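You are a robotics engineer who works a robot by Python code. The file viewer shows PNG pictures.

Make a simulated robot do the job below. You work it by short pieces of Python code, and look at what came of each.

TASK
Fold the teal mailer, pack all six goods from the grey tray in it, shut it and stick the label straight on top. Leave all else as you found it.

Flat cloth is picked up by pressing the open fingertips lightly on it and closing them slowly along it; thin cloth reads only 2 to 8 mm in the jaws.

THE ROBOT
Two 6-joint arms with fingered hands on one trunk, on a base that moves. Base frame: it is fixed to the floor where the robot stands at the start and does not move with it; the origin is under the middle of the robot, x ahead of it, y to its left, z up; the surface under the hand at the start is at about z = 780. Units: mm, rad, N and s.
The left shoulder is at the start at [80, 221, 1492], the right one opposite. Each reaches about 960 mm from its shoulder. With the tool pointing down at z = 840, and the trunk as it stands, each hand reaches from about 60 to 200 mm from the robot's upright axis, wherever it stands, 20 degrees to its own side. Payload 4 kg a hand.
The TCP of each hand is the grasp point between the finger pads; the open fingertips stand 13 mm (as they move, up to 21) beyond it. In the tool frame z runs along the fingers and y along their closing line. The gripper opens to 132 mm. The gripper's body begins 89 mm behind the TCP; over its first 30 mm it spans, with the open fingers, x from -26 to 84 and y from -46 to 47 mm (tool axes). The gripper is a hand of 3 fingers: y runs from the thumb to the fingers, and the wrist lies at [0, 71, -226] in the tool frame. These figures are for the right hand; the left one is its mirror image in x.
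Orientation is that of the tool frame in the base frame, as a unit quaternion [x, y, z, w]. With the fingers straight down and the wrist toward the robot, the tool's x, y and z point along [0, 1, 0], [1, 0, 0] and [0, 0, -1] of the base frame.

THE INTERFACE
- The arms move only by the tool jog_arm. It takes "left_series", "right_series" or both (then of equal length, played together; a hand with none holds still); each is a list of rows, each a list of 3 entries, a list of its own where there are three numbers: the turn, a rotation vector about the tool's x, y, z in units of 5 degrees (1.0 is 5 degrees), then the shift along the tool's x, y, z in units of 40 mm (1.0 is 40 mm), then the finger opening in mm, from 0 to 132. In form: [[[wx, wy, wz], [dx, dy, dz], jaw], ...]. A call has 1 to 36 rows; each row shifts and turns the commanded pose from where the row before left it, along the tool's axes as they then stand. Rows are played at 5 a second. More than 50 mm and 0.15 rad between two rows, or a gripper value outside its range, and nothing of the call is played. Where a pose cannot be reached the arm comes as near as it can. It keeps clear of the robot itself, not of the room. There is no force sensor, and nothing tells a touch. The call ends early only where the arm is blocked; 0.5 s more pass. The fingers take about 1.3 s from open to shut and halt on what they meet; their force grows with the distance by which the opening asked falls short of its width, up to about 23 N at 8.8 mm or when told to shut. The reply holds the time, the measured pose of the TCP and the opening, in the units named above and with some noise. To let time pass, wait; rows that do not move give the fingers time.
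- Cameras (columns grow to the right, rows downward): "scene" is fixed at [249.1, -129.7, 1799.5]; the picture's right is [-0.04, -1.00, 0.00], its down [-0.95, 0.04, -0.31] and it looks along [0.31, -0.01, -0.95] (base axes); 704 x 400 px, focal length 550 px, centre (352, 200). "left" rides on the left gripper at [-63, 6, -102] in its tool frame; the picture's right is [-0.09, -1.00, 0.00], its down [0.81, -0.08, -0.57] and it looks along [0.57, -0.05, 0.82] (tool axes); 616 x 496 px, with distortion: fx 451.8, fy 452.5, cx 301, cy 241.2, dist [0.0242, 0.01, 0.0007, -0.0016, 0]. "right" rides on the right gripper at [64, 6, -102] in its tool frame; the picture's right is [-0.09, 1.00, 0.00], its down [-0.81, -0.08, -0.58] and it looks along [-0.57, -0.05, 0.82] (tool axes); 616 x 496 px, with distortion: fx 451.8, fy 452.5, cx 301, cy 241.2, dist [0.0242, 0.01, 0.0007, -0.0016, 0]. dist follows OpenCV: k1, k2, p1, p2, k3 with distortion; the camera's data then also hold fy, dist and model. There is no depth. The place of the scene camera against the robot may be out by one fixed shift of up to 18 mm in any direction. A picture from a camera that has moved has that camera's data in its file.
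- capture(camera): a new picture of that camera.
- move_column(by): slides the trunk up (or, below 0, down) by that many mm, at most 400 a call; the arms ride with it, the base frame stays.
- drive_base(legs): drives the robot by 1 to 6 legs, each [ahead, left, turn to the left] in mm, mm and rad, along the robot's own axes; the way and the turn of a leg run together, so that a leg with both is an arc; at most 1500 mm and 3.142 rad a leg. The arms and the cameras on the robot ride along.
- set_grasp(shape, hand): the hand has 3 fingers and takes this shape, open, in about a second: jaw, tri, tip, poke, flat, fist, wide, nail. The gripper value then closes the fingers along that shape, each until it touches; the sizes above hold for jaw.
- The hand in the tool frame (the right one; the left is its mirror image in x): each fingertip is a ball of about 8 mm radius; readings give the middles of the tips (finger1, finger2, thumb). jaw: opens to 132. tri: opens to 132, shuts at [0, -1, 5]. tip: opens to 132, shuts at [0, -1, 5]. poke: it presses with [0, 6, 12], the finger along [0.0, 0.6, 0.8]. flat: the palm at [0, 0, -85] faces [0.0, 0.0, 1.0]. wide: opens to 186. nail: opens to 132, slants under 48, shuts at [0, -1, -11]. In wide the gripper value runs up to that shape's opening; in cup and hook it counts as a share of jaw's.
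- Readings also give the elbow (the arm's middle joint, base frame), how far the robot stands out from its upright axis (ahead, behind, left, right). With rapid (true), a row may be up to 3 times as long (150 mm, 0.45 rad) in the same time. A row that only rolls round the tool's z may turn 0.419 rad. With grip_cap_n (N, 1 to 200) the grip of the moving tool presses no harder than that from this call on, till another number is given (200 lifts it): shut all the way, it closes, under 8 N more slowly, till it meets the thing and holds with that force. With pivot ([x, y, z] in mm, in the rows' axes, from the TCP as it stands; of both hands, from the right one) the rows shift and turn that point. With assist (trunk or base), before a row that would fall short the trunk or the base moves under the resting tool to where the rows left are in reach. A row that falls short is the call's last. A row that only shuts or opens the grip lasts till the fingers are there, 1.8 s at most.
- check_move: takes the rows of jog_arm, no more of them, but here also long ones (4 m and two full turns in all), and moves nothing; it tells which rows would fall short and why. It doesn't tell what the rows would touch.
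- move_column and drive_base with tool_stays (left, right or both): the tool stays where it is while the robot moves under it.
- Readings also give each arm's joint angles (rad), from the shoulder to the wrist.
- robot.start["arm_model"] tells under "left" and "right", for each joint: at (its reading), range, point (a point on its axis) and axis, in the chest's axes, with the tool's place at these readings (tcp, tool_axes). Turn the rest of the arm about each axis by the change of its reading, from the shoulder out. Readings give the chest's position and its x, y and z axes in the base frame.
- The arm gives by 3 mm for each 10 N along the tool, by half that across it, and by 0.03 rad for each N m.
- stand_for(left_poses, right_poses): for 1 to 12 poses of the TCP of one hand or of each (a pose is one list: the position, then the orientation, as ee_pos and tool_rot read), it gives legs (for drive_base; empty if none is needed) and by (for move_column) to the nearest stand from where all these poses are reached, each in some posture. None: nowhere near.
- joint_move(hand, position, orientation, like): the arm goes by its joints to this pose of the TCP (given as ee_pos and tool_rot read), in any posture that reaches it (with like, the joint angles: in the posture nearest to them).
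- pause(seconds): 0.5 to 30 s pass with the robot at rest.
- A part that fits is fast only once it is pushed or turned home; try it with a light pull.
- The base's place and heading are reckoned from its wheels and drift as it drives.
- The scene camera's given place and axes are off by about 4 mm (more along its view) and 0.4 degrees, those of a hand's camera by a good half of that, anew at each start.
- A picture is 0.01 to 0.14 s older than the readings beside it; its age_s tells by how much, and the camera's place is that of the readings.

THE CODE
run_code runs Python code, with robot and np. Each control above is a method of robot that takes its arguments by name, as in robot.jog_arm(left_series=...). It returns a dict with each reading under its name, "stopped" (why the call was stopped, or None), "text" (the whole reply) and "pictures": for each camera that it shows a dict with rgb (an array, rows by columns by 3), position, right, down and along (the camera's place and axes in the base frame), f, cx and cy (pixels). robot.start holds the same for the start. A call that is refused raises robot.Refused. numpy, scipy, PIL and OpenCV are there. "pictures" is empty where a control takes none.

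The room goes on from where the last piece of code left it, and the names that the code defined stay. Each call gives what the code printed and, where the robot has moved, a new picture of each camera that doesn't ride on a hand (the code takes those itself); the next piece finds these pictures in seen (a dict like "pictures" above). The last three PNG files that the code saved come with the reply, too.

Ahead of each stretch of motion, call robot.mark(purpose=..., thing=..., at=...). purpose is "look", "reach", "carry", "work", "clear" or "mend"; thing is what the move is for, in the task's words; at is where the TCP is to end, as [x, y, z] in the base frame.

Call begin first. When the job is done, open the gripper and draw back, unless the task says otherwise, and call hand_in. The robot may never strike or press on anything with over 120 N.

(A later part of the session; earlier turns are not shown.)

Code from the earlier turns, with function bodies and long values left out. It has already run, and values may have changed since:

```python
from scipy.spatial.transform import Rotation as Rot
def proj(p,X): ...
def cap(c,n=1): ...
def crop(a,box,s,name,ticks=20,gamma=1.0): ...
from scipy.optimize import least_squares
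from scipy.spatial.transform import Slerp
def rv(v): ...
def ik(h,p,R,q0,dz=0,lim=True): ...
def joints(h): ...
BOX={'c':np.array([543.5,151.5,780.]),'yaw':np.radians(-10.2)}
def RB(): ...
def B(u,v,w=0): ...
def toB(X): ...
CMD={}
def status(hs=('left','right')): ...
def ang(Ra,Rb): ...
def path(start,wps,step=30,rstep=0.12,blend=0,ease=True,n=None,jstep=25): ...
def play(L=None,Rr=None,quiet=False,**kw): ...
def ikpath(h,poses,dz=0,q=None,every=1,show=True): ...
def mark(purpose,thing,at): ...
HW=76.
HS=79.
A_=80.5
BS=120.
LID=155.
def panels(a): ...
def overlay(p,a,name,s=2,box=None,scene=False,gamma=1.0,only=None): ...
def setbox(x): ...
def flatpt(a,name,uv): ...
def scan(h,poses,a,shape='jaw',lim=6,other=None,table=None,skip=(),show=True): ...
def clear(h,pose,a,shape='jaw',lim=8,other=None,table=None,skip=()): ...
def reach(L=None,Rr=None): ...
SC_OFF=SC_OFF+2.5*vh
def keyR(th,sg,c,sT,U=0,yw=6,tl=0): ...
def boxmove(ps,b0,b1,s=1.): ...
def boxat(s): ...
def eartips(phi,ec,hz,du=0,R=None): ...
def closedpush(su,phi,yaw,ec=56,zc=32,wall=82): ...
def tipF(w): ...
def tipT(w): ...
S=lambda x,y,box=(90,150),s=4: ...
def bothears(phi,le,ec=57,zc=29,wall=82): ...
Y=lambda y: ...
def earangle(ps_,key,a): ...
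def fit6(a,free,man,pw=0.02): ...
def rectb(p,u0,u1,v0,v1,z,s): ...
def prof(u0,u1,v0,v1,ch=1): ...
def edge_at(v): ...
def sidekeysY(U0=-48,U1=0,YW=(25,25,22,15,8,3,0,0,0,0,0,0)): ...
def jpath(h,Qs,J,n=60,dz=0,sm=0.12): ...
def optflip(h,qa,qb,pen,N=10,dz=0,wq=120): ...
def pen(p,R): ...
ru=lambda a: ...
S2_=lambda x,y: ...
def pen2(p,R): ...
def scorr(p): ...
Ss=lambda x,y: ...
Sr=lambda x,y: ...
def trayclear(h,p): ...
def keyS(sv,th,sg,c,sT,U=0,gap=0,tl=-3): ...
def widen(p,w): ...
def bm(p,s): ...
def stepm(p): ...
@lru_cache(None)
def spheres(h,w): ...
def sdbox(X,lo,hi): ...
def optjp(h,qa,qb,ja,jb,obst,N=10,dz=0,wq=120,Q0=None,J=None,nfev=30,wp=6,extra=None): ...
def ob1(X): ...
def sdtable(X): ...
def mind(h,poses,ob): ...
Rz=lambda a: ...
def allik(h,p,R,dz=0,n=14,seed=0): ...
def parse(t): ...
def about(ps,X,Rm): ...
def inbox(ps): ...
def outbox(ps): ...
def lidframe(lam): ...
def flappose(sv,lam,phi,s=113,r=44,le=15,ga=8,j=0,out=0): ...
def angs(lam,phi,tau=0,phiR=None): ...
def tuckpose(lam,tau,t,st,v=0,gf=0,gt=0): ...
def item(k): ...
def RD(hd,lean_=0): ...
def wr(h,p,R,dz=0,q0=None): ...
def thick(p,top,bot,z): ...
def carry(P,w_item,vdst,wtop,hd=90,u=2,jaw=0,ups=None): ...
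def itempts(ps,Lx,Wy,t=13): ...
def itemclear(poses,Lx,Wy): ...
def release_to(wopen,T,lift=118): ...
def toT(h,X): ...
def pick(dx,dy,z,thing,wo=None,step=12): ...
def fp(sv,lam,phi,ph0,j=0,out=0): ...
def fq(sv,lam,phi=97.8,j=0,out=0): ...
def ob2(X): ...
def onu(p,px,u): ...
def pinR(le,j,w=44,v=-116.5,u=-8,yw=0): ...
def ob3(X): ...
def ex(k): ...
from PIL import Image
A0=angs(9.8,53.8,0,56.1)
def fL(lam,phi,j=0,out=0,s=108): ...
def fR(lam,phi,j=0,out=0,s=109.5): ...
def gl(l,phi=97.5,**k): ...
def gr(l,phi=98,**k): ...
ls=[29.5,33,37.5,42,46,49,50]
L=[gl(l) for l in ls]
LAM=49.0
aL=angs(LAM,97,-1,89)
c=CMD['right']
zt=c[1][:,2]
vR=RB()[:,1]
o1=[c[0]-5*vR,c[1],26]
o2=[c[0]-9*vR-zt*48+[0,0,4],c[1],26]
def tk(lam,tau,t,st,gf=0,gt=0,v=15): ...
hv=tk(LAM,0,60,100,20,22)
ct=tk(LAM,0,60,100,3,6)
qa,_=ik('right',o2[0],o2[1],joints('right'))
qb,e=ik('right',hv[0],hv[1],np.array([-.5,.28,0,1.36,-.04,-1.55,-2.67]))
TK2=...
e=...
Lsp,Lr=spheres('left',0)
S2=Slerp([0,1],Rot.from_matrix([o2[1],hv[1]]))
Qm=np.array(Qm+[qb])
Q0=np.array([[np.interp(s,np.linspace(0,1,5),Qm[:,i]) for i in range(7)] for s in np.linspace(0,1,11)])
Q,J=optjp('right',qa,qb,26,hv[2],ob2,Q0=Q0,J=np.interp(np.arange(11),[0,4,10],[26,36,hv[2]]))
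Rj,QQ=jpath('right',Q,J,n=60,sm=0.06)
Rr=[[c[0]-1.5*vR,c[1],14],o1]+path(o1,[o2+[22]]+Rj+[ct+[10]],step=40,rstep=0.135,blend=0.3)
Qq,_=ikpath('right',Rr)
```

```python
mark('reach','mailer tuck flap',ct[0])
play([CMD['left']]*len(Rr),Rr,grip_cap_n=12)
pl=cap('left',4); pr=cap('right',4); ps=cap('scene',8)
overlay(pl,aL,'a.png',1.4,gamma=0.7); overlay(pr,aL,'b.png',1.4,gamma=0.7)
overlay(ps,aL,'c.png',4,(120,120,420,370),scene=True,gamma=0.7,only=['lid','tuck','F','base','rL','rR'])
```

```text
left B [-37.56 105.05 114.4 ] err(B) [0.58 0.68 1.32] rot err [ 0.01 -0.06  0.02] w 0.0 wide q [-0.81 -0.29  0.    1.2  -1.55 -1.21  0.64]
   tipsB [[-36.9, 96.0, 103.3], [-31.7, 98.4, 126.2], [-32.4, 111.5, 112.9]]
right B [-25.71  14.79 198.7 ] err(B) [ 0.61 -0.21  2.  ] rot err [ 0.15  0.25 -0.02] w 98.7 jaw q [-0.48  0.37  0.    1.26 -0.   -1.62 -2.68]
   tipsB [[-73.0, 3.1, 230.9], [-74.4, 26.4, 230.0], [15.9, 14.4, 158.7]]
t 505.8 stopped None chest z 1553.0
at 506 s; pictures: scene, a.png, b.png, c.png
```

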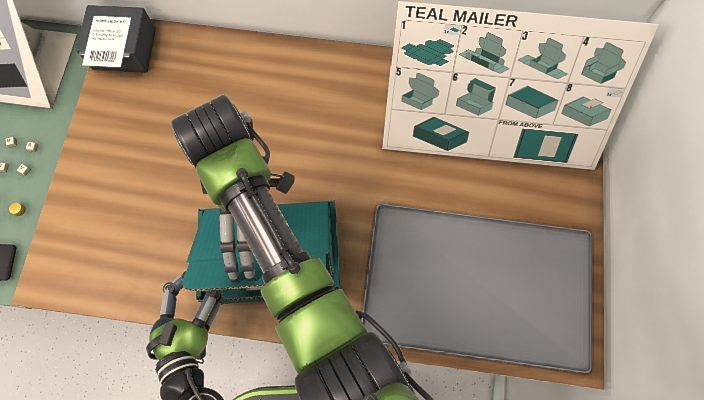

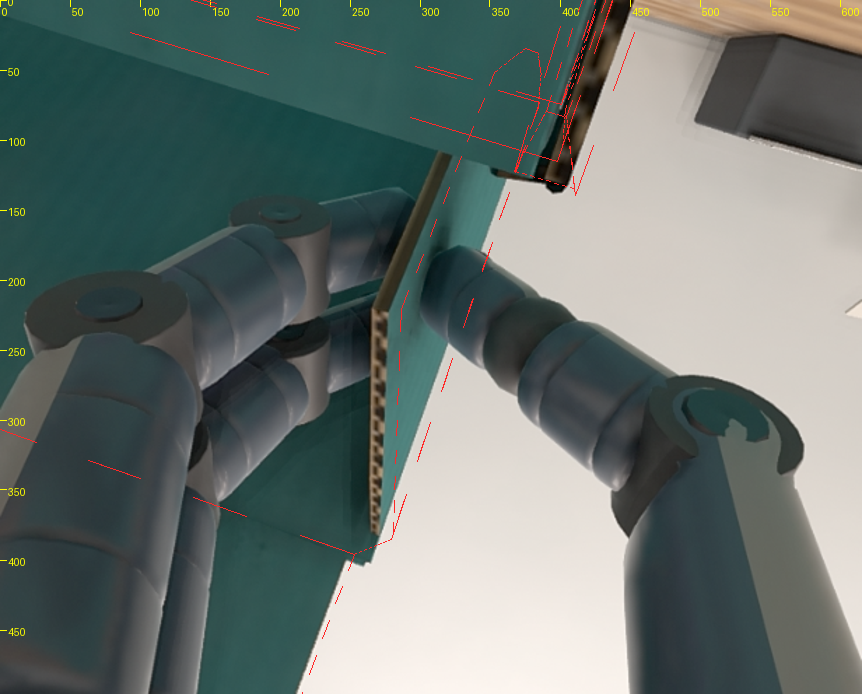

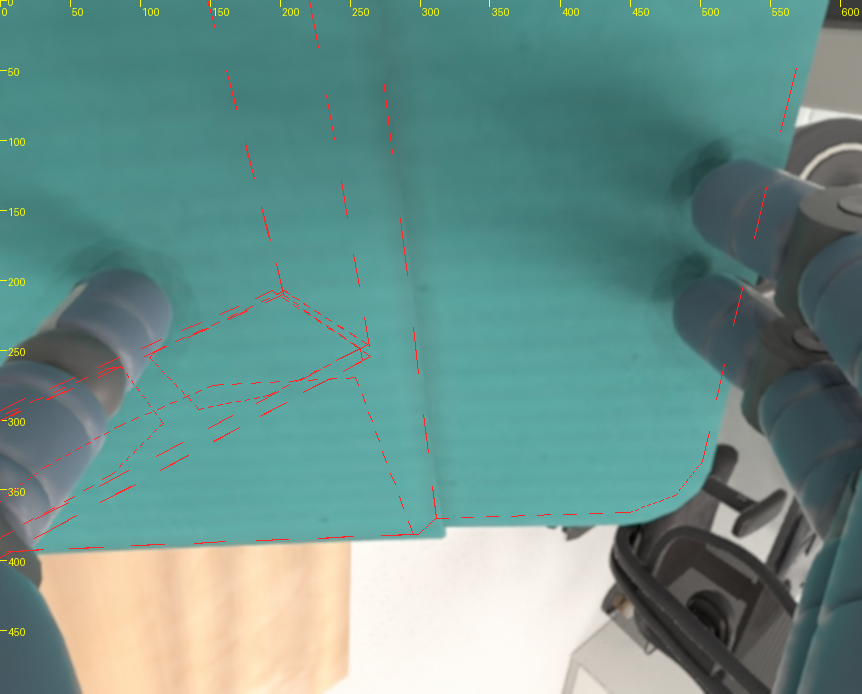

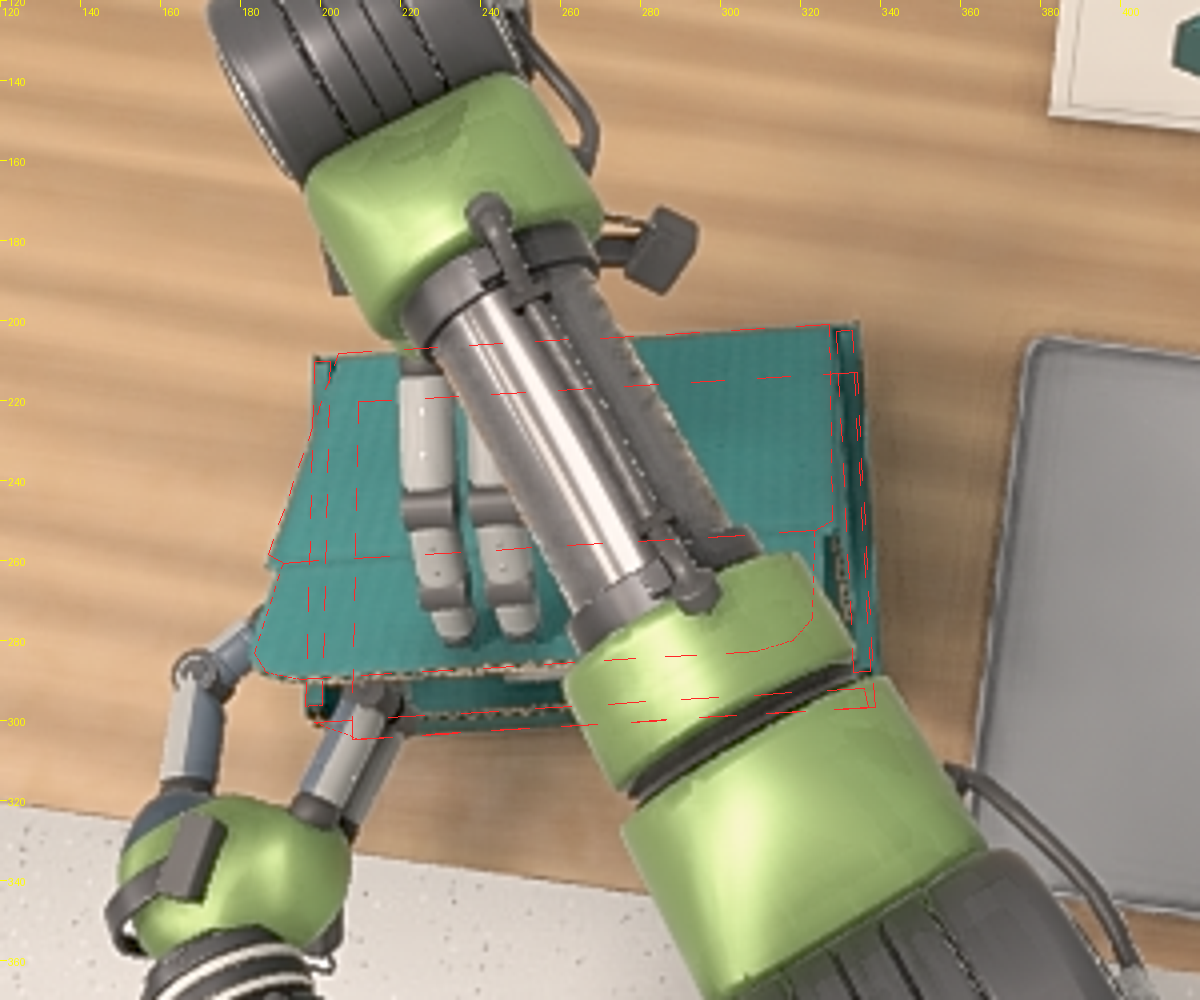

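```python
LAM=49.5
def tkk(tau):
    t=np.interp(tau,[0,52],[60,56]); st=np.interp(tau,[0,25,52],[100,102,107])
    return tk(LAM,tau,t,st,0,np.interp(tau,[0,52],[6,3]))
Rr=[tkk(t) for t in (1,5,11,17,23,28,30)]
mark('work','mailer tuck flap, fold in',tk(63,105,43,122)[0])
if reach(None,Rr):
    play(None,Rr); status(['left'])
    pl=cap('left',4); pr=cap('right',4); ps=cap('scene',8); aa=angs(LAM,97,30,89)
    overlay(pl,aa,'a.png',1.3,gamma=0.7); overlay(pr,aa,'b.png',1.3,gamma=0.7)
    overlay(ps,aa,'c.png',4,(120,160,420,370),scene=True,gamma=0.7,only=['lid','tuck','F','base','rL','rR'])
```

```text
right B [-37.59  15.93 185.6 ] err(B) [1.42 0.93 3.28] rot err [0.08 0.36 0.05] w 95.9 jaw q [-0.57  0.17  0.    1.54 -0.16 -1.45 -2.59]
   tipsB [[-91.5, 4.6, 202.9], [-92.3, 28.3, 203.3], [14.0, 16.5, 159.9]]
t 507.8 stopped None chest z 1552.9
left B [-37.35 105.55 114.  ] err(B) [0.79 1.18 0.92] rot err [ 0.08 -0.07 -0.07] w 0.0 wide q [-0.81 -0.28  0.    1.2  -1.55 -1.21  0.64]
   tipsB [[-36.7, 96.5, 102.9], [-31.6, 98.9, 125.8], [-32.2, 112.0, 112.5]]
t 507.8 stopped None chest z 1552.9
at 508 s; pictures: scene, a.png, b.png, c.png
```

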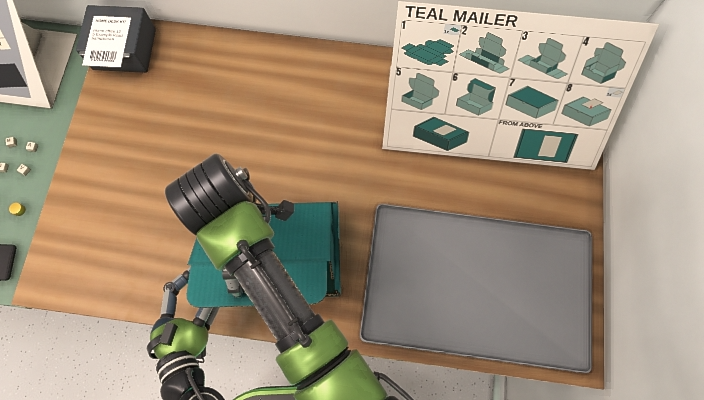

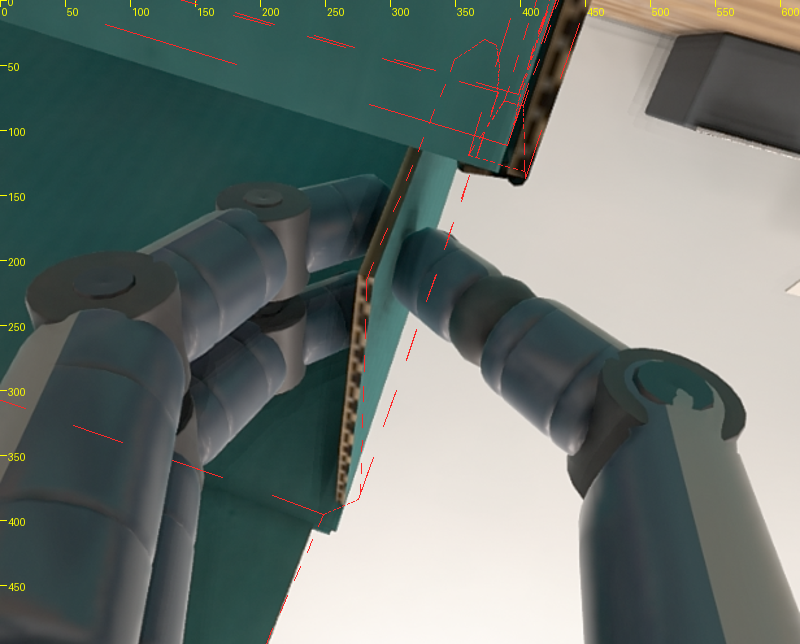

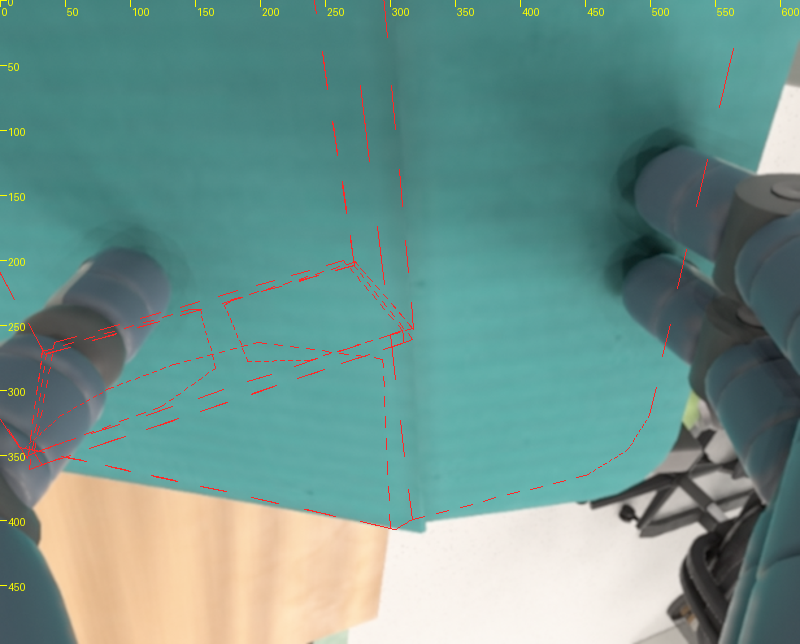

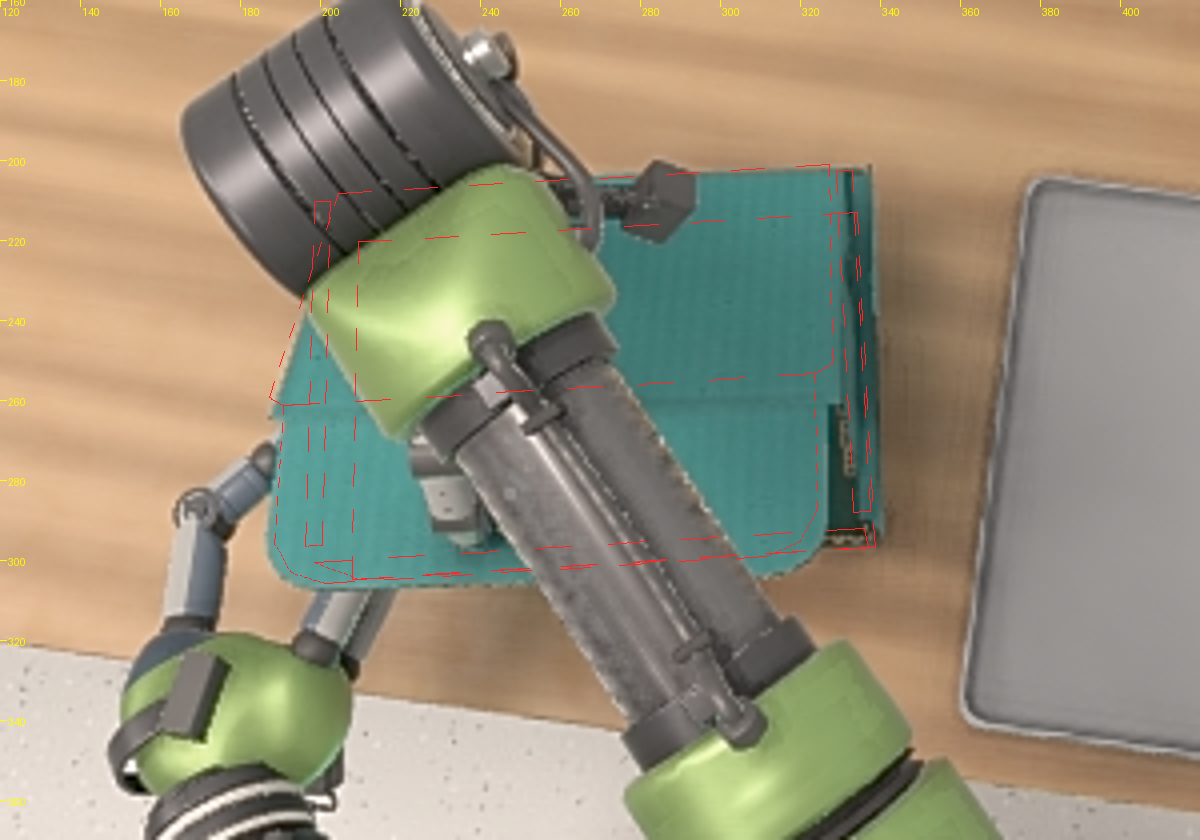

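```python
ps=cap('scene',16); pl=cap('left',6); pr=cap('right',6)
im=Image.new('RGB',(1400,1000)); im.paste(crop(ps,(175,235,215,315),10,None,10,gamma=0.6),(0,0)); im.paste(crop(ps,(300,192,350,312),8,None,10,gamma=0.6),(420,0)); im.paste(crop(pl,(340,0,450,150),5,None,10,gamma=0.55),(840,0)); im.save('a.png')
crop(pr,(0,300,616,496),2.2,'b.png',20,gamma=0.7)
print(SC_OFF)
```

```text
[-2.76  5.35  1.  ]
at 508 s; pictures: a.png, b.png
```

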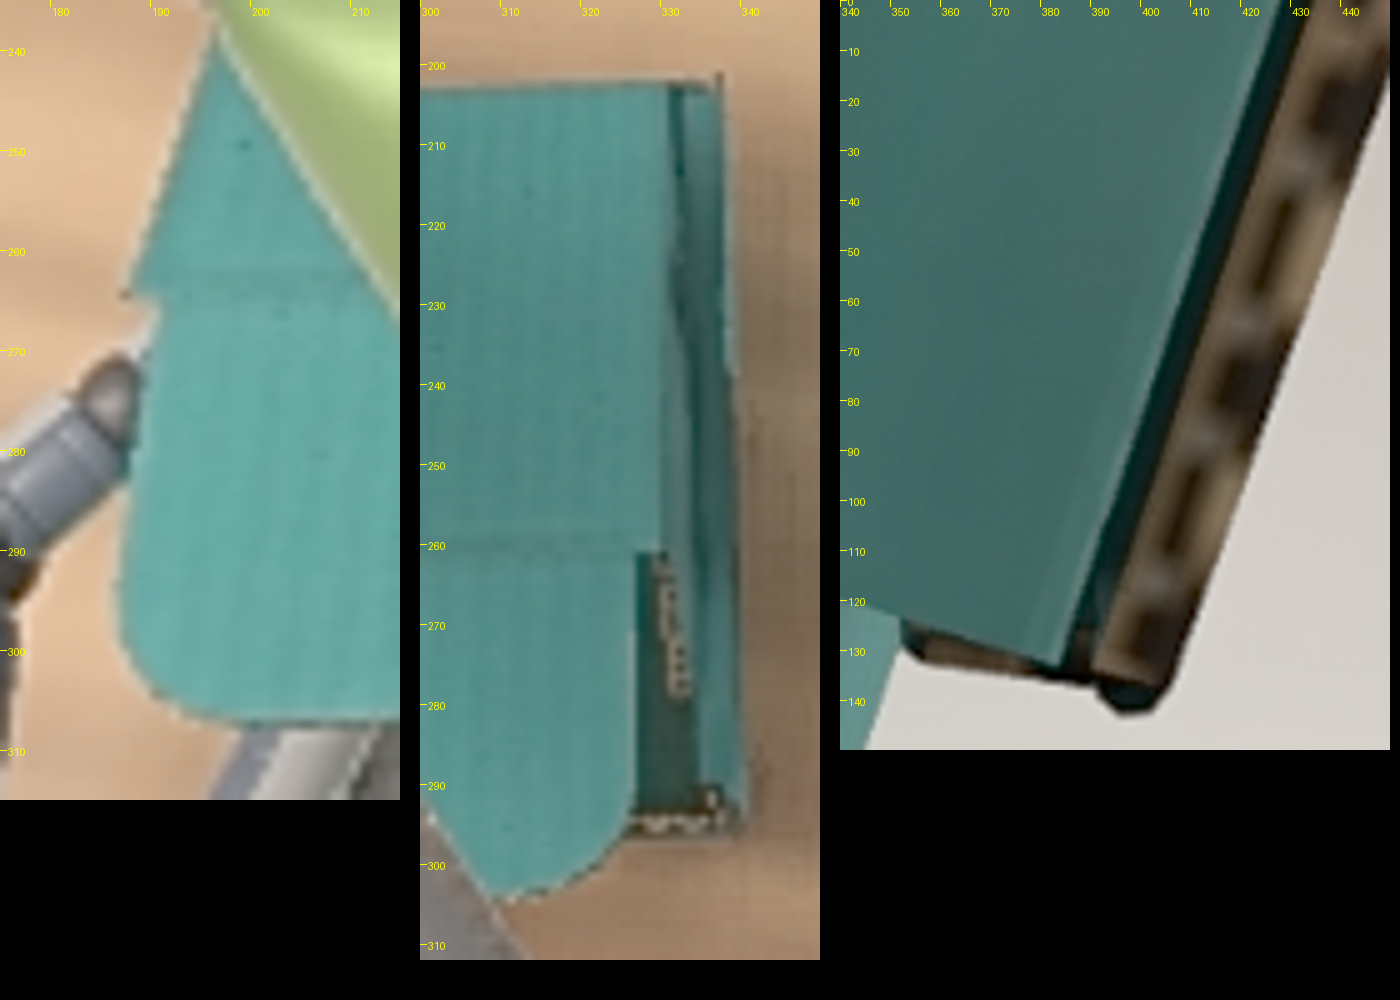

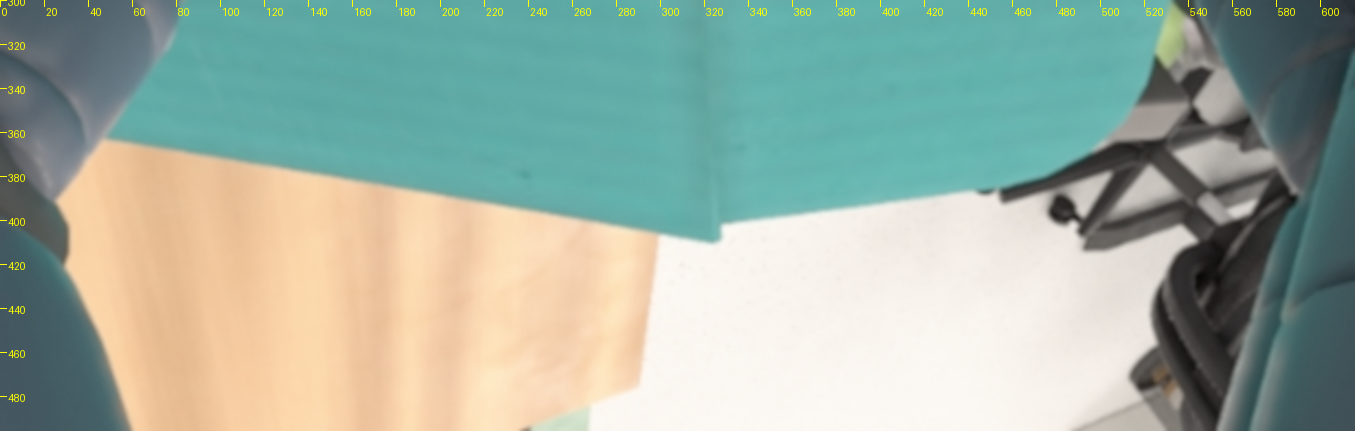

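```python
u0=A_+HW+1; u1=u0+LID; v1=BS+HS
def fit6(man,lines,a,x0=None,pw=(0.02,0.02,0.1,0.1,0.1,0.02,0.01,0.01)):
    def mk(x):
        aa=dict(a,lid=x[6],tuck=x[7]); R=RB()@rv(np.radians(x[3:6])); return aa,R,BOX['c']+RB()@x[:3]
    def f(x):
        aa,R,c=mk(x); o=[]
        for p,sc,n,uv,px in man: o.append((proj(p,R@flatpt(aa,n,uv)+c+(SC_OFF if sc else 0))-px)*(1 if sc else 0.12))
        for p,sc,n,uva,uvb,px in lines:
            q=proj(p,np.array([R@flatpt(aa,n,uv)+c+(SC_OFF if sc else 0) for uv in np.linspace(uva,uvb,60)])); i=min(58,np.argmin(np.linalg.norm(q-px,axis=1))); t=q[i+1]-q[i]; t/=np.linalg.norm(t)
            o.append([((px-q[i])@[-t[1],t[0]])*(1 if sc else 0.12)])
        return np.concatenate(o+[np.array(pw)*(x-xx)])
    xx=np.r_[np.zeros(6),a['lid'],a['tuck']]; s=least_squares(f,xx,loss='soft_l1',f_scale=0.7); print(np.round(s.x,1),np.round(s.fun[:-8],1))
    aa,R,c=mk(s.x); print('base corners w',[round(float((R@[su*80.5,sv*120,0]+c)[2]-780),1) for su,sv in((-1,1),(-1,-1),(1,-1),(1,1))],'(FL FR BR BL)'); return s.x
man=[(ps,1,'lid',(u1,110),(187.7,264.3)),(ps,1,'lid',(u1,-110),(330.3,260.8)),(ps,1,'lid',(u0,-110),(331,202.5)),(ps,1,'sR',(81,-v1),(337.3,201.5)),(ps,1,'sR',(-81,-v1),(340,295.3)),(ps,1,'F',(-156.5,-117),(337,294.5)),
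     (pl,0,'sL',(-81,v1),(398,138)),(pl,0,'lid',(u1,110),(252,408)),(pr,0,'lid',(u1,110),(326,408)),(pr,0,'tuck',(u1,103),(328,401))]
lines=[(pr,0,'lid',(u0,110),(u1,110),np.array([50,363.])),(pr,0,'tuck',(u1,103),(368,102),np.array([440,386.])),(ps,1,'tuck',(385,-82),(385,82),np.array([205,307.3])),(ps,1,'tuck',(385,-82),(385,82),np.array([310,304.5])),(pl,0,'sL',(-80,BS),(-81,v1),np.array([441,10.])),(pr,0,'tuck',(385,-82),(385,82),np.array([606,80.]))]
x6=fit6(man,lines,angs(53,97,20,89))
```

```text
[ 3.5 -3.8  5.4  0.2 -3.6 -2.2 49.9 19.7] [ 0.1 -0.5  0.1 -0.1  0.3 -0.1 -0.4  0.2 -1.6 -1.4 -0.3  0.9 -0.3 -0.1  0.5  0.7  0.5 -0.1  0.2 -0.7  0.4  0.6 -0.2  0.2 -0.2  0.2]
base corners w [1.0, -0.2, 9.8, 11.0] (FL FR BR BL)
at 508 s; pictures: none, as the robot has not moved
```

```python
G=B(-38,104,114); old=(BOX['c'].copy(),BOX['yaw'])
Ry=Rz(-2.0); cn=G+Ry@(BOX['c']-G); setbox([cn[0],cn[1]-0.6,np.degrees(BOX['yaw'])-2.0]); print(BOX)
LAM=50.5
KK=[(29,57,94,3),(29,57,84,2),(29.5,56.5,77,1),(32,56,76,0),(36,55,76,0),(40,54,76,0),(43,53.5,76,0),(44,53,76,0)]
Rr=[tk(LAM,tau,t,st,0,gt,v=18) for tau,t,st,gt in KK]
print([round(p[2]) for p in Rr],[round(float(np.linalg.norm(a[0]-b[0])),1) for a,b in zip([CMD['right']]+Rr,Rr)],[round(float(np.degrees(ang(a[1],b[1]))),1) for a,b in zip([CMD['right']]+Rr,Rr)])
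if reach(None,Rr):
    play(None,Rr); status(['left'])
    pl=cap('left',4); pr=cap('right',4); ps=cap('scene',8); aa=angs(LAM,97,44,89)
    overlay(pl,aa,'a.png',1.3,gamma=0.7); overlay(pr,aa,'b.png',1.3,gamma=0.7)
    overlay(ps,aa,'c.png',4,(120,160,420,370),scene=True,gamma=0.7,only=['lid','tuck','F','base','rL','rR'])
```

```text
{'c': array([471.08,   3.6 , 780.  ]), 'yaw': np.float64(-0.014454556878996272)}
[103, 112, 118, 118, 117, 115, 114, 113] [6.0, 5.2, 3.9, 1.9, 1.9, 1.9, 1.4, 0.5] [2.5, 1.6, 1.0, 0.5, 1.5, 1.5, 1.1, 0.3]
right B [-30.84  18.15 168.6 ] err(B) [0.01 0.15 5.38] rot err [0.14 0.58 0.31] w 110.7 jaw q [-0.57  0.18  0.    1.48 -0.17 -1.4  -2.56]
   tipsB [[-92.3, 5.7, 187.6], [-92.0, 29.1, 188.1], [24.0, 17.9, 141.4]]
t 510.1 stopped None chest z 1552.9
left B [-37.01 105.57 113.7 ] err(B) [1.15 1.21 0.62] rot err [ 0.01 -0.06  0.02] w 0.0 wide q [-0.81 -0.28  0.    1.2  -1.55 -1.2   0.64]
   tipsB [[-35.7, 96.7, 102.7], [-31.0, 99.1, 125.5], [-31.3, 113.3, 111.4]]
t 510.1 stopped None chest z 1552.9
at 510 s; pictures: scene, a.png, b.png, c.png
```

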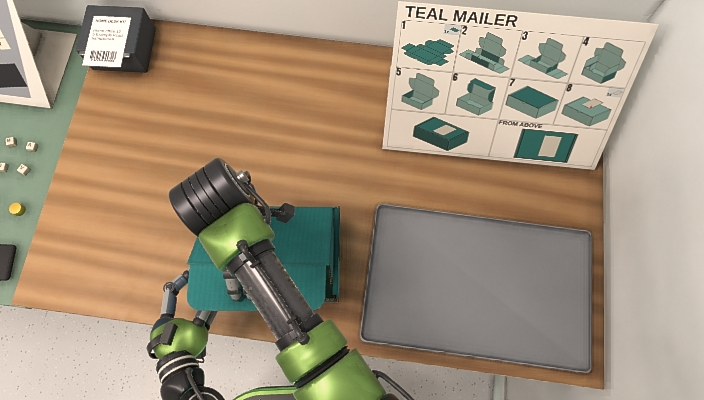

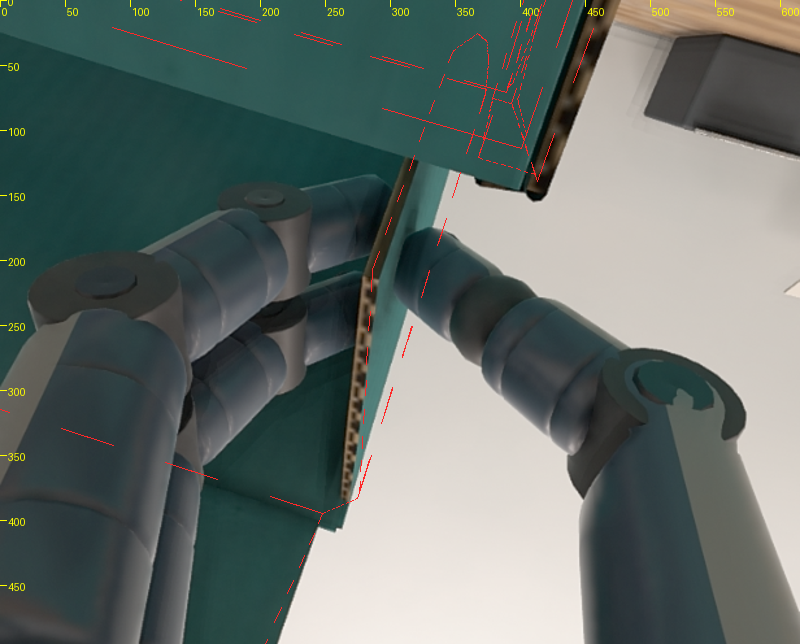

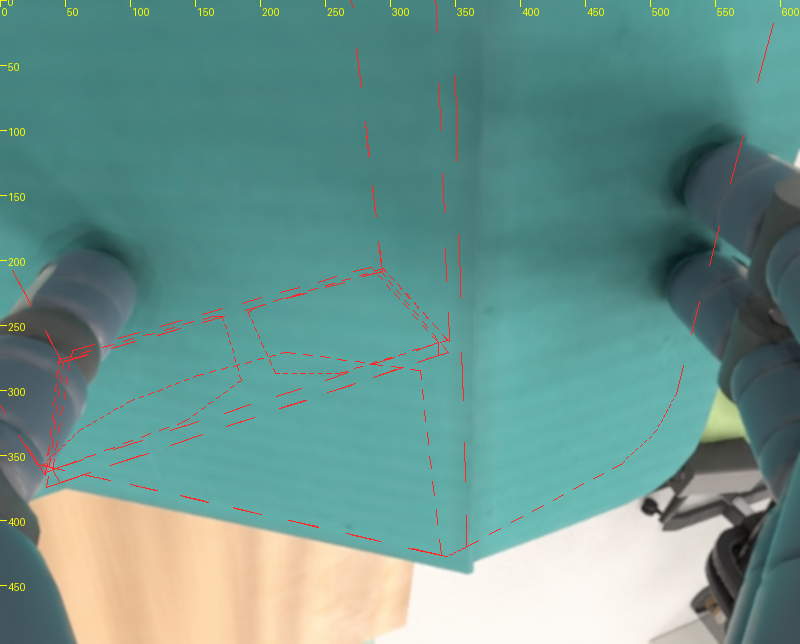

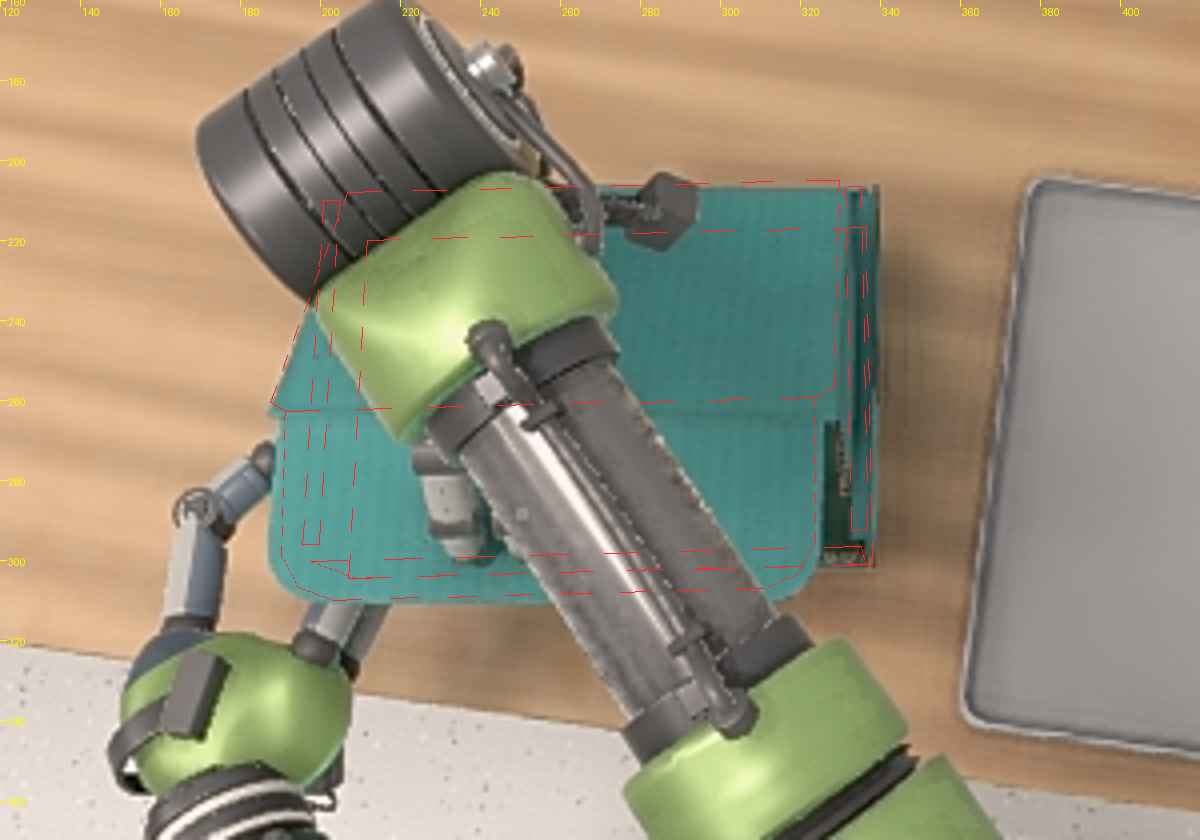

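```python
ps=cap('scene',16); pl=cap('left',6); pr=cap('right',6)
im=Image.new('RGB',(1400,1000)); im.paste(crop(ps,(175,235,215,315),10,None,10,gamma=0.6),(0,0)); im.paste(crop(ps,(300,195,350,315),8,None,10,gamma=0.6),(420,0)); im.paste(crop(pl,(355,0,465,160),5,None,10,gamma=0.55),(840,0)); im.save('a.png')
man=[(ps,1,'lid',(u1,110),(187.6,263.3)),(ps,1,'lid',(u1,-110),(329.5,265)),(ps,1,'lid',(u0,-110),(332,207)),(ps,1,'sR',(81,-v1),(339,206)),(ps,1,'sR',(-81,-v1),(338.7,300)),(ps,1,'F',(-156.5,-117),(335.3,299)),
     (pl,0,'sL',(-81,v1),(412,149)),(pl,0,'lid',(u1,110),(255,405)),(pr,0,'lid',(u1,110),(361,440)),(pr,0,'tuck',(u1,103),(364,431))]
lines=[(pr,0,'lid',(u0,110),(u1,110),np.array([50,375.])),(pr,0,'tuck',(u1,103),(368,102),np.array([488,384.])),(ps,1,'tuck',(385,-82),(385,82),np.array([205,310.3])),(ps,1,'tuck',(385,-82),(385,82),np.array([310,311])),(pl,0,'sL',(-80,BS),(-81,v1),np.array([462,10.]))]
x6=fit6(man,lines,angs(51,97,35,89))
```

```text
[ 2.2 -1.8  3.9  0.6 -2.3 -2.1 50.4 32.5] [-0.1 -0.4  0.3 -0.3  0.8 -0.2 -0.6  0.3 -1.9 -1.6 -0.3  0.8 -0.2 -0.1  0.6  0.6  0.6 -0.4  0.3 -0.8  0.4 -0.  -0.2  0.3 -0.1]
base corners w [2.0, -0.8, 5.8, 8.5] (FL FR BR BL)
at 510 s; pictures: a.png
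```

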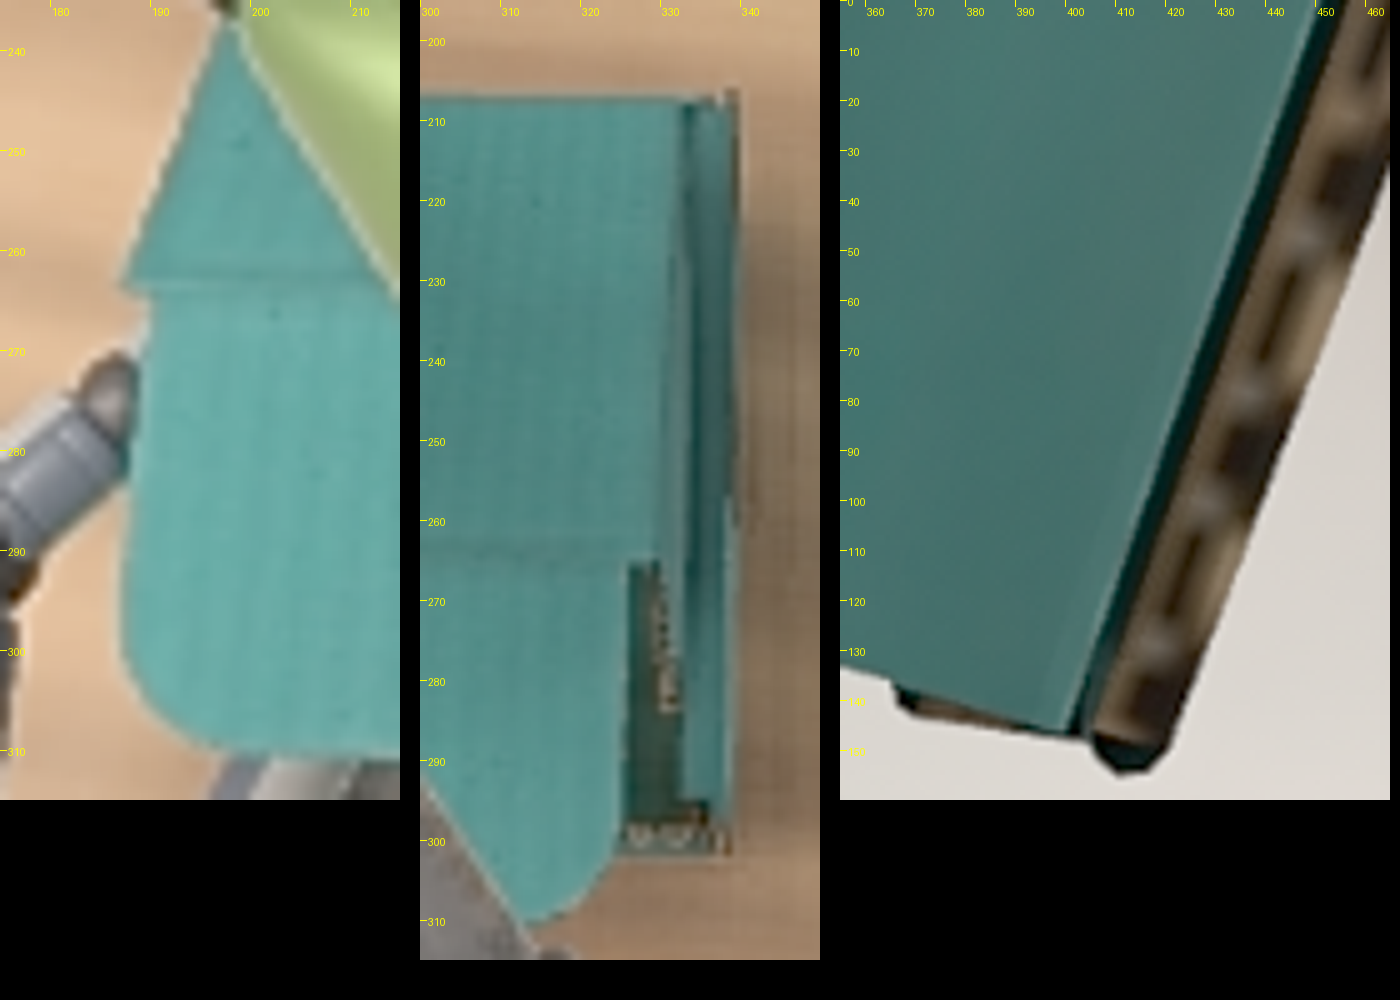

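```python
Rf=RB()@rv(np.radians(x6[3:6])); cf=BOX['c']+RB()@x6[:3]
Hw=cf+Rf@np.array([A_,18,78.5]); yawn=np.degrees(BOX['yaw'])+x6[5]
setbox([0,0,yawn]); BOX['c']=Hw-RB()@np.array([A_,18,78.5]); print(BOX)
LAM=x6[6]-x6[4]; H_,es_,ei_=lidframe(LAM)
def where():
    c=CMD['right']; f=toB(c[0]+c[1]@tipF(c[2]))-H_; th=toB(c[0]+c[1]@tipT(c[2]))-H_; a=f@es_-LID; b=f@ei_; t=np.sqrt(a*a+b*b-9.3**2)
    return 'tau',np.degrees(np.arctan2(b,a)+np.arctan2(9.3,t)),'t',t,'st',th@es_,'gt',-th@ei_-10,'v',f[1]
print(LAM,where())
KK=[(41,49,74,-1),(44.5,48.5,74,-1),(48.5,48,74,-1),(52.5,47.5,74,-1),(56,47,74,-1),(58.5,46.5,74,-1),(59,46.5,74,-1)]
Rr=[tk(LAM,tau,t,st,0,gt,v=19) for tau,t,st,gt in KK]
print([round(p[2]) for p in Rr],[round(float(np.linalg.norm(a[0]-b[0])),1) for a,b in zip([CMD['right']]+Rr,Rr)],[round(float(np.degrees(ang(a[1],b[1]))),1) for a,b in zip([CMD['right']]+Rr,Rr)])
print([clear('left',CMD['left'],angs(LAM,97,t,89),lim=30,skip=[k for k in panels(A0) if k!='tuck'])[:1] for t in (45,50,55,60)])
```

```text
{'c': array([469.93,   1.01, 787.27]), 'yaw': np.float64(-0.05179140242239138)}
52.71105735660626 ('tau', np.float64(45.18893904874716), 't', np.float64(48.630883663338096), 'st', np.float64(71.03301670231157), 'gt', np.float64(-2.1868639171490685), 'v', np.float64(17.172812369987902))
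[112, 110, 109, 107, 106, 104, 104] [3.5, 1.5, 1.6, 1.6, 1.4, 1.0, 0.2] [2.2, 1.2, 1.4, 1.3, 1.1, 0.7, 0.2]
[[(16.1, 'f1p', 'tuck')], [(10.2, 'f1p', 'tuck')], [(4.7, 'f1p', 'tuck')], [(-1.1, 'f1p', 'tuck')]]
at 510 s; pictures: none, as the robot has not moved
```

```python
KK=[(47,48.5,71,-2),(50.5,48,71,-2),(54.5,47.5,71,-2),(58.5,47,71,-2),(61.5,46.5,71,-2),(63,46.3,71,-2)]
Rr=[tk(LAM,tau,t,st,0,gt,v=17.5) for tau,t,st,gt in KK]
if reach(None,Rr):
    play(None,Rr); status(['left'])
    pl=cap('left',4); pr=cap('right',4); ps=cap('scene',12); aa=angs(LAM,97,50,89)
    overlay(pl,aa,'a.png',1.3,gamma=0.7); overlay(pr,aa,'b.png',1.3,gamma=0.7)
    overlay(ps,aa,'c.png',5,(140,180,380,350),scene=True,gamma=0.7,only=['lid','tuck','F','base','rL','rR'])
```

```text
right B [-26.9   18.02 154.03] err(B) [2.09 0.52 4.79] rot err [-0.09  0.48  0.03] w 105.8 jaw q [-0.59  0.13  0.    1.53 -0.25 -1.32 -2.48]
   tipsB [[-88.4, 5.8, 166.4], [-89.3, 29.1, 166.9], [31.0, 17.7, 133.5]]
t 512.3 stopped None chest z 1552.9
left B [-40.22 106.95 106.33] err(B) [0.79 1.44 0.52] rot err [0.11 0.11 0.08] w 0.0 wide q [-0.81 -0.28  0.    1.2  -1.55 -1.2   0.64]
   tipsB [[-38.6, 98.2, 95.3], [-33.9, 100.7, 118.1], [-34.9, 114.9, 104.0]]
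t 512.3 stopped None chest z 1552.9
at 512 s; pictures: scene, a.png, b.png, c.png
```

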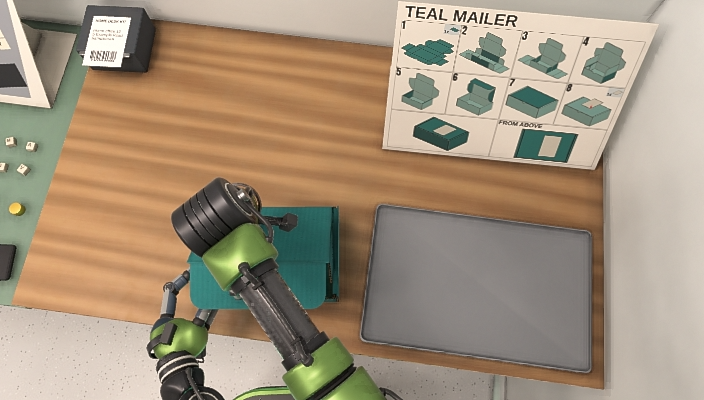

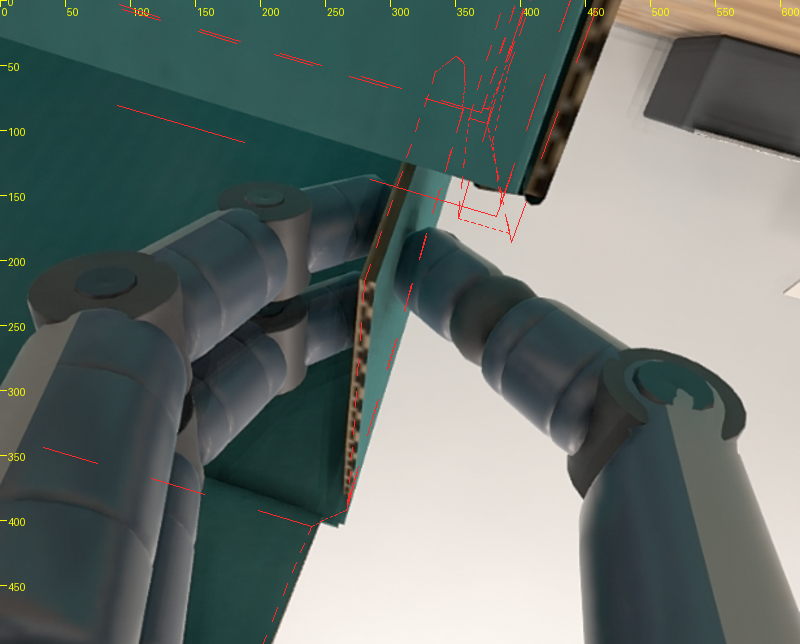

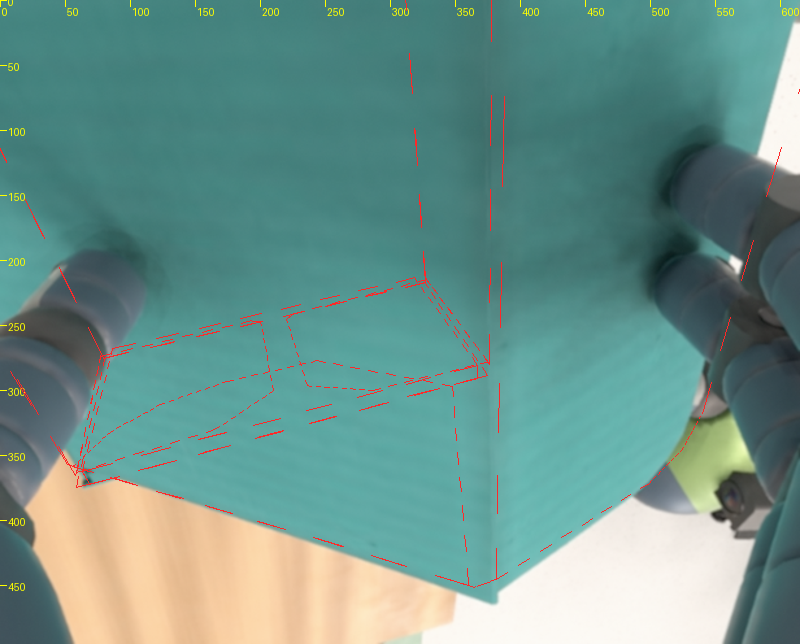

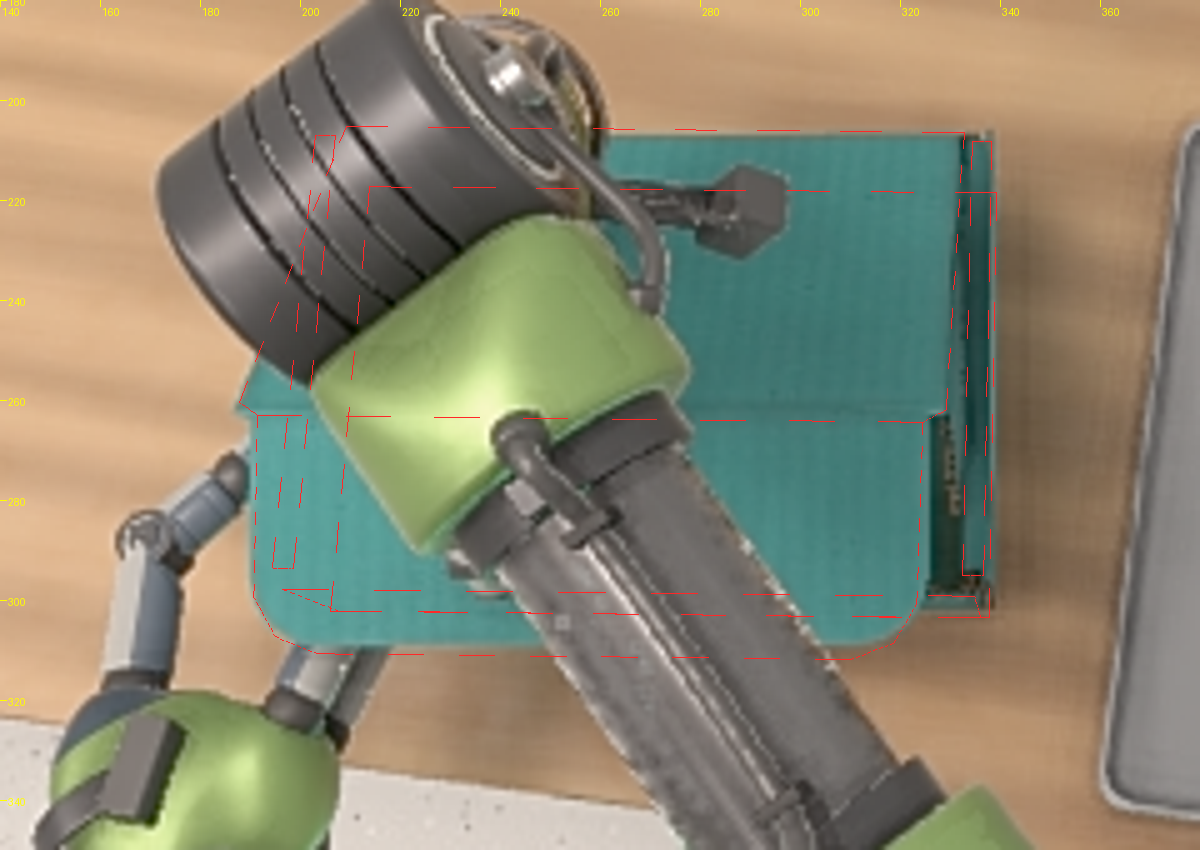

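```python
setbox([472,1,-2.5]); print(BOX)
man=[(ps,1,'lid',(u1,110),(187.3,261.8)),(ps,1,'lid',(u1,-110),(329.3,262.3)),(ps,1,'lid',(u0,-110),(332,207)),(ps,1,'sR',(81,-v1),(338.5,206.3)),(ps,1,'sR',(-81,-v1),(338.3,300.5)),(ps,1,'F',(-156.5,-117),(335.5,299.3)),
     (pl,0,'sL',(-81,v1),(410,152)),(pl,0,'lid',(u1,110),(257,403)),(pr,0,'lid',(u1,110),(381,463)),(pr,0,'tuck',(u1,103),(383,454))]
lines=[(pr,0,'lid',(u0,110),(u1,110),np.array([100,370.])),(pr,0,'tuck',(u1,103),(368,102),np.array([490,378.])),(ps,1,'tuck',(385,-82),(385,82),np.array([205,308.7])),(ps,1,'tuck',(385,-82),(385,82),np.array([310,308.7])),(pl,0,'sL',(-80,BS),(-81,v1),np.array([461,10.])),(pr,0,'tuck',(385,-82),(385,82),np.array([594,80.]))]
x6=fit6(man,lines,angs(51,97,52,89))
```

```text
{'c': array([472. ,   1.6, 780. ]), 'yaw': np.float64(-0.04363323129985824)}
[-0.6  0.5  2.1  0.5 -1.6  0.  48.9 54.9] [-0.2 -0.3  0.4 -0.3  0.3  0.1 -0.7  0.2 -1.3 -2.2 -0.3  0.5 -0.4 -0.2  0.1  1.1 -0.1  0.2 -0.4 -0.1  0.1  0.4  0.2  0.5 -0.3  0. ]
base corners w [0.9, -1.2, 3.3, 5.4] (FL FR BR BL)
at 512 s; pictures: none, as the robot has not moved
```

```python
setbox([471.4,1.5,-2.5])
c=CMD['left']; zt=c[1][:,2]; vL=RB()[:,1]
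o1=[c[0]+4.5*vL,c[1],20]; o2=[c[0]+8*vL-zt*46+[0,0,-3],c[1],20]; o3=[o2[0]+vL*42-zt*10+[0,0,4],c[1],20]
L=[[c[0]+1.5*vL,c[1],11],o1]+path(o1,[o2+[16],o3+[20]],blend=0.6)
aa=angs(51,89,57,89)
print(len(L)); scan('left',L[1:],aa,lim=14,other=('right',[CMD['right']])); print([clear('left',L[-1],angs(l,89,t,89),lim=30)[:1] for l,t in ((52,70),(56,85),(63,105))])
if reach(L,None):
    mark('clear','mailer left dust flap',o3[0]); play(L,None); status(['right'])
    pl=cap('left',4); pr=cap('right',4); ps=cap('scene',12); aa=angs(53,89,55,89)
    overlay(pl,aa,'a.png',1.5,gamma=0.7); overlay(pr,aa,'b.png',1.3,gamma=0.7)
    overlay(ps,aa,'c.png',5,(140,180,380,350),scene=True,gamma=0.7,only=['lid','tuck','F','base','rL','rR'])
```

```text
9
left near: [(-0.4, 2, 'f1p', 'tuck'), (1.6, 2, 'f1m', 'tuck'), (5.9, 2, 'f1d', 'dL'), (6.0, 0, 'thd', 'dL'), (7.8, 2, 'f2d', 'dL'), (9.3, 4, 'f1d', 'tuck')]
[[], [], []]
left B [-94.29 167.35 123.  ] err(B) [ 1.47  2.21 -0.59] rot err [-0.15 -0.04  0.03] w 20.7 wide q [-0.73 -0.48  0.    1.35 -1.62 -1.14  0.68]
   tipsB [[-94.9, 147.8, 113.2], [-89.9, 150.9, 137.5], [-87.1, 185.3, 119.2]]
t 515.7 stopped None chest z 1552.9
right B [-28.65  16.57 159.7 ] err(B) [ 1.62 -0.02  3.19] rot err [0.08 0.17 0.01] w 104.6 jaw q [-0.59  0.13  0.    1.53 -0.26 -1.31 -2.47]
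   tipsB [[-89.0, 4.8, 171.9], [-87.5, 28.5, 171.1], [29.3, 15.8, 139.5]]
t 515.7 stopped None chest z 1552.9
at 516 s; pictures: scene, a.png, b.png, c.png
```

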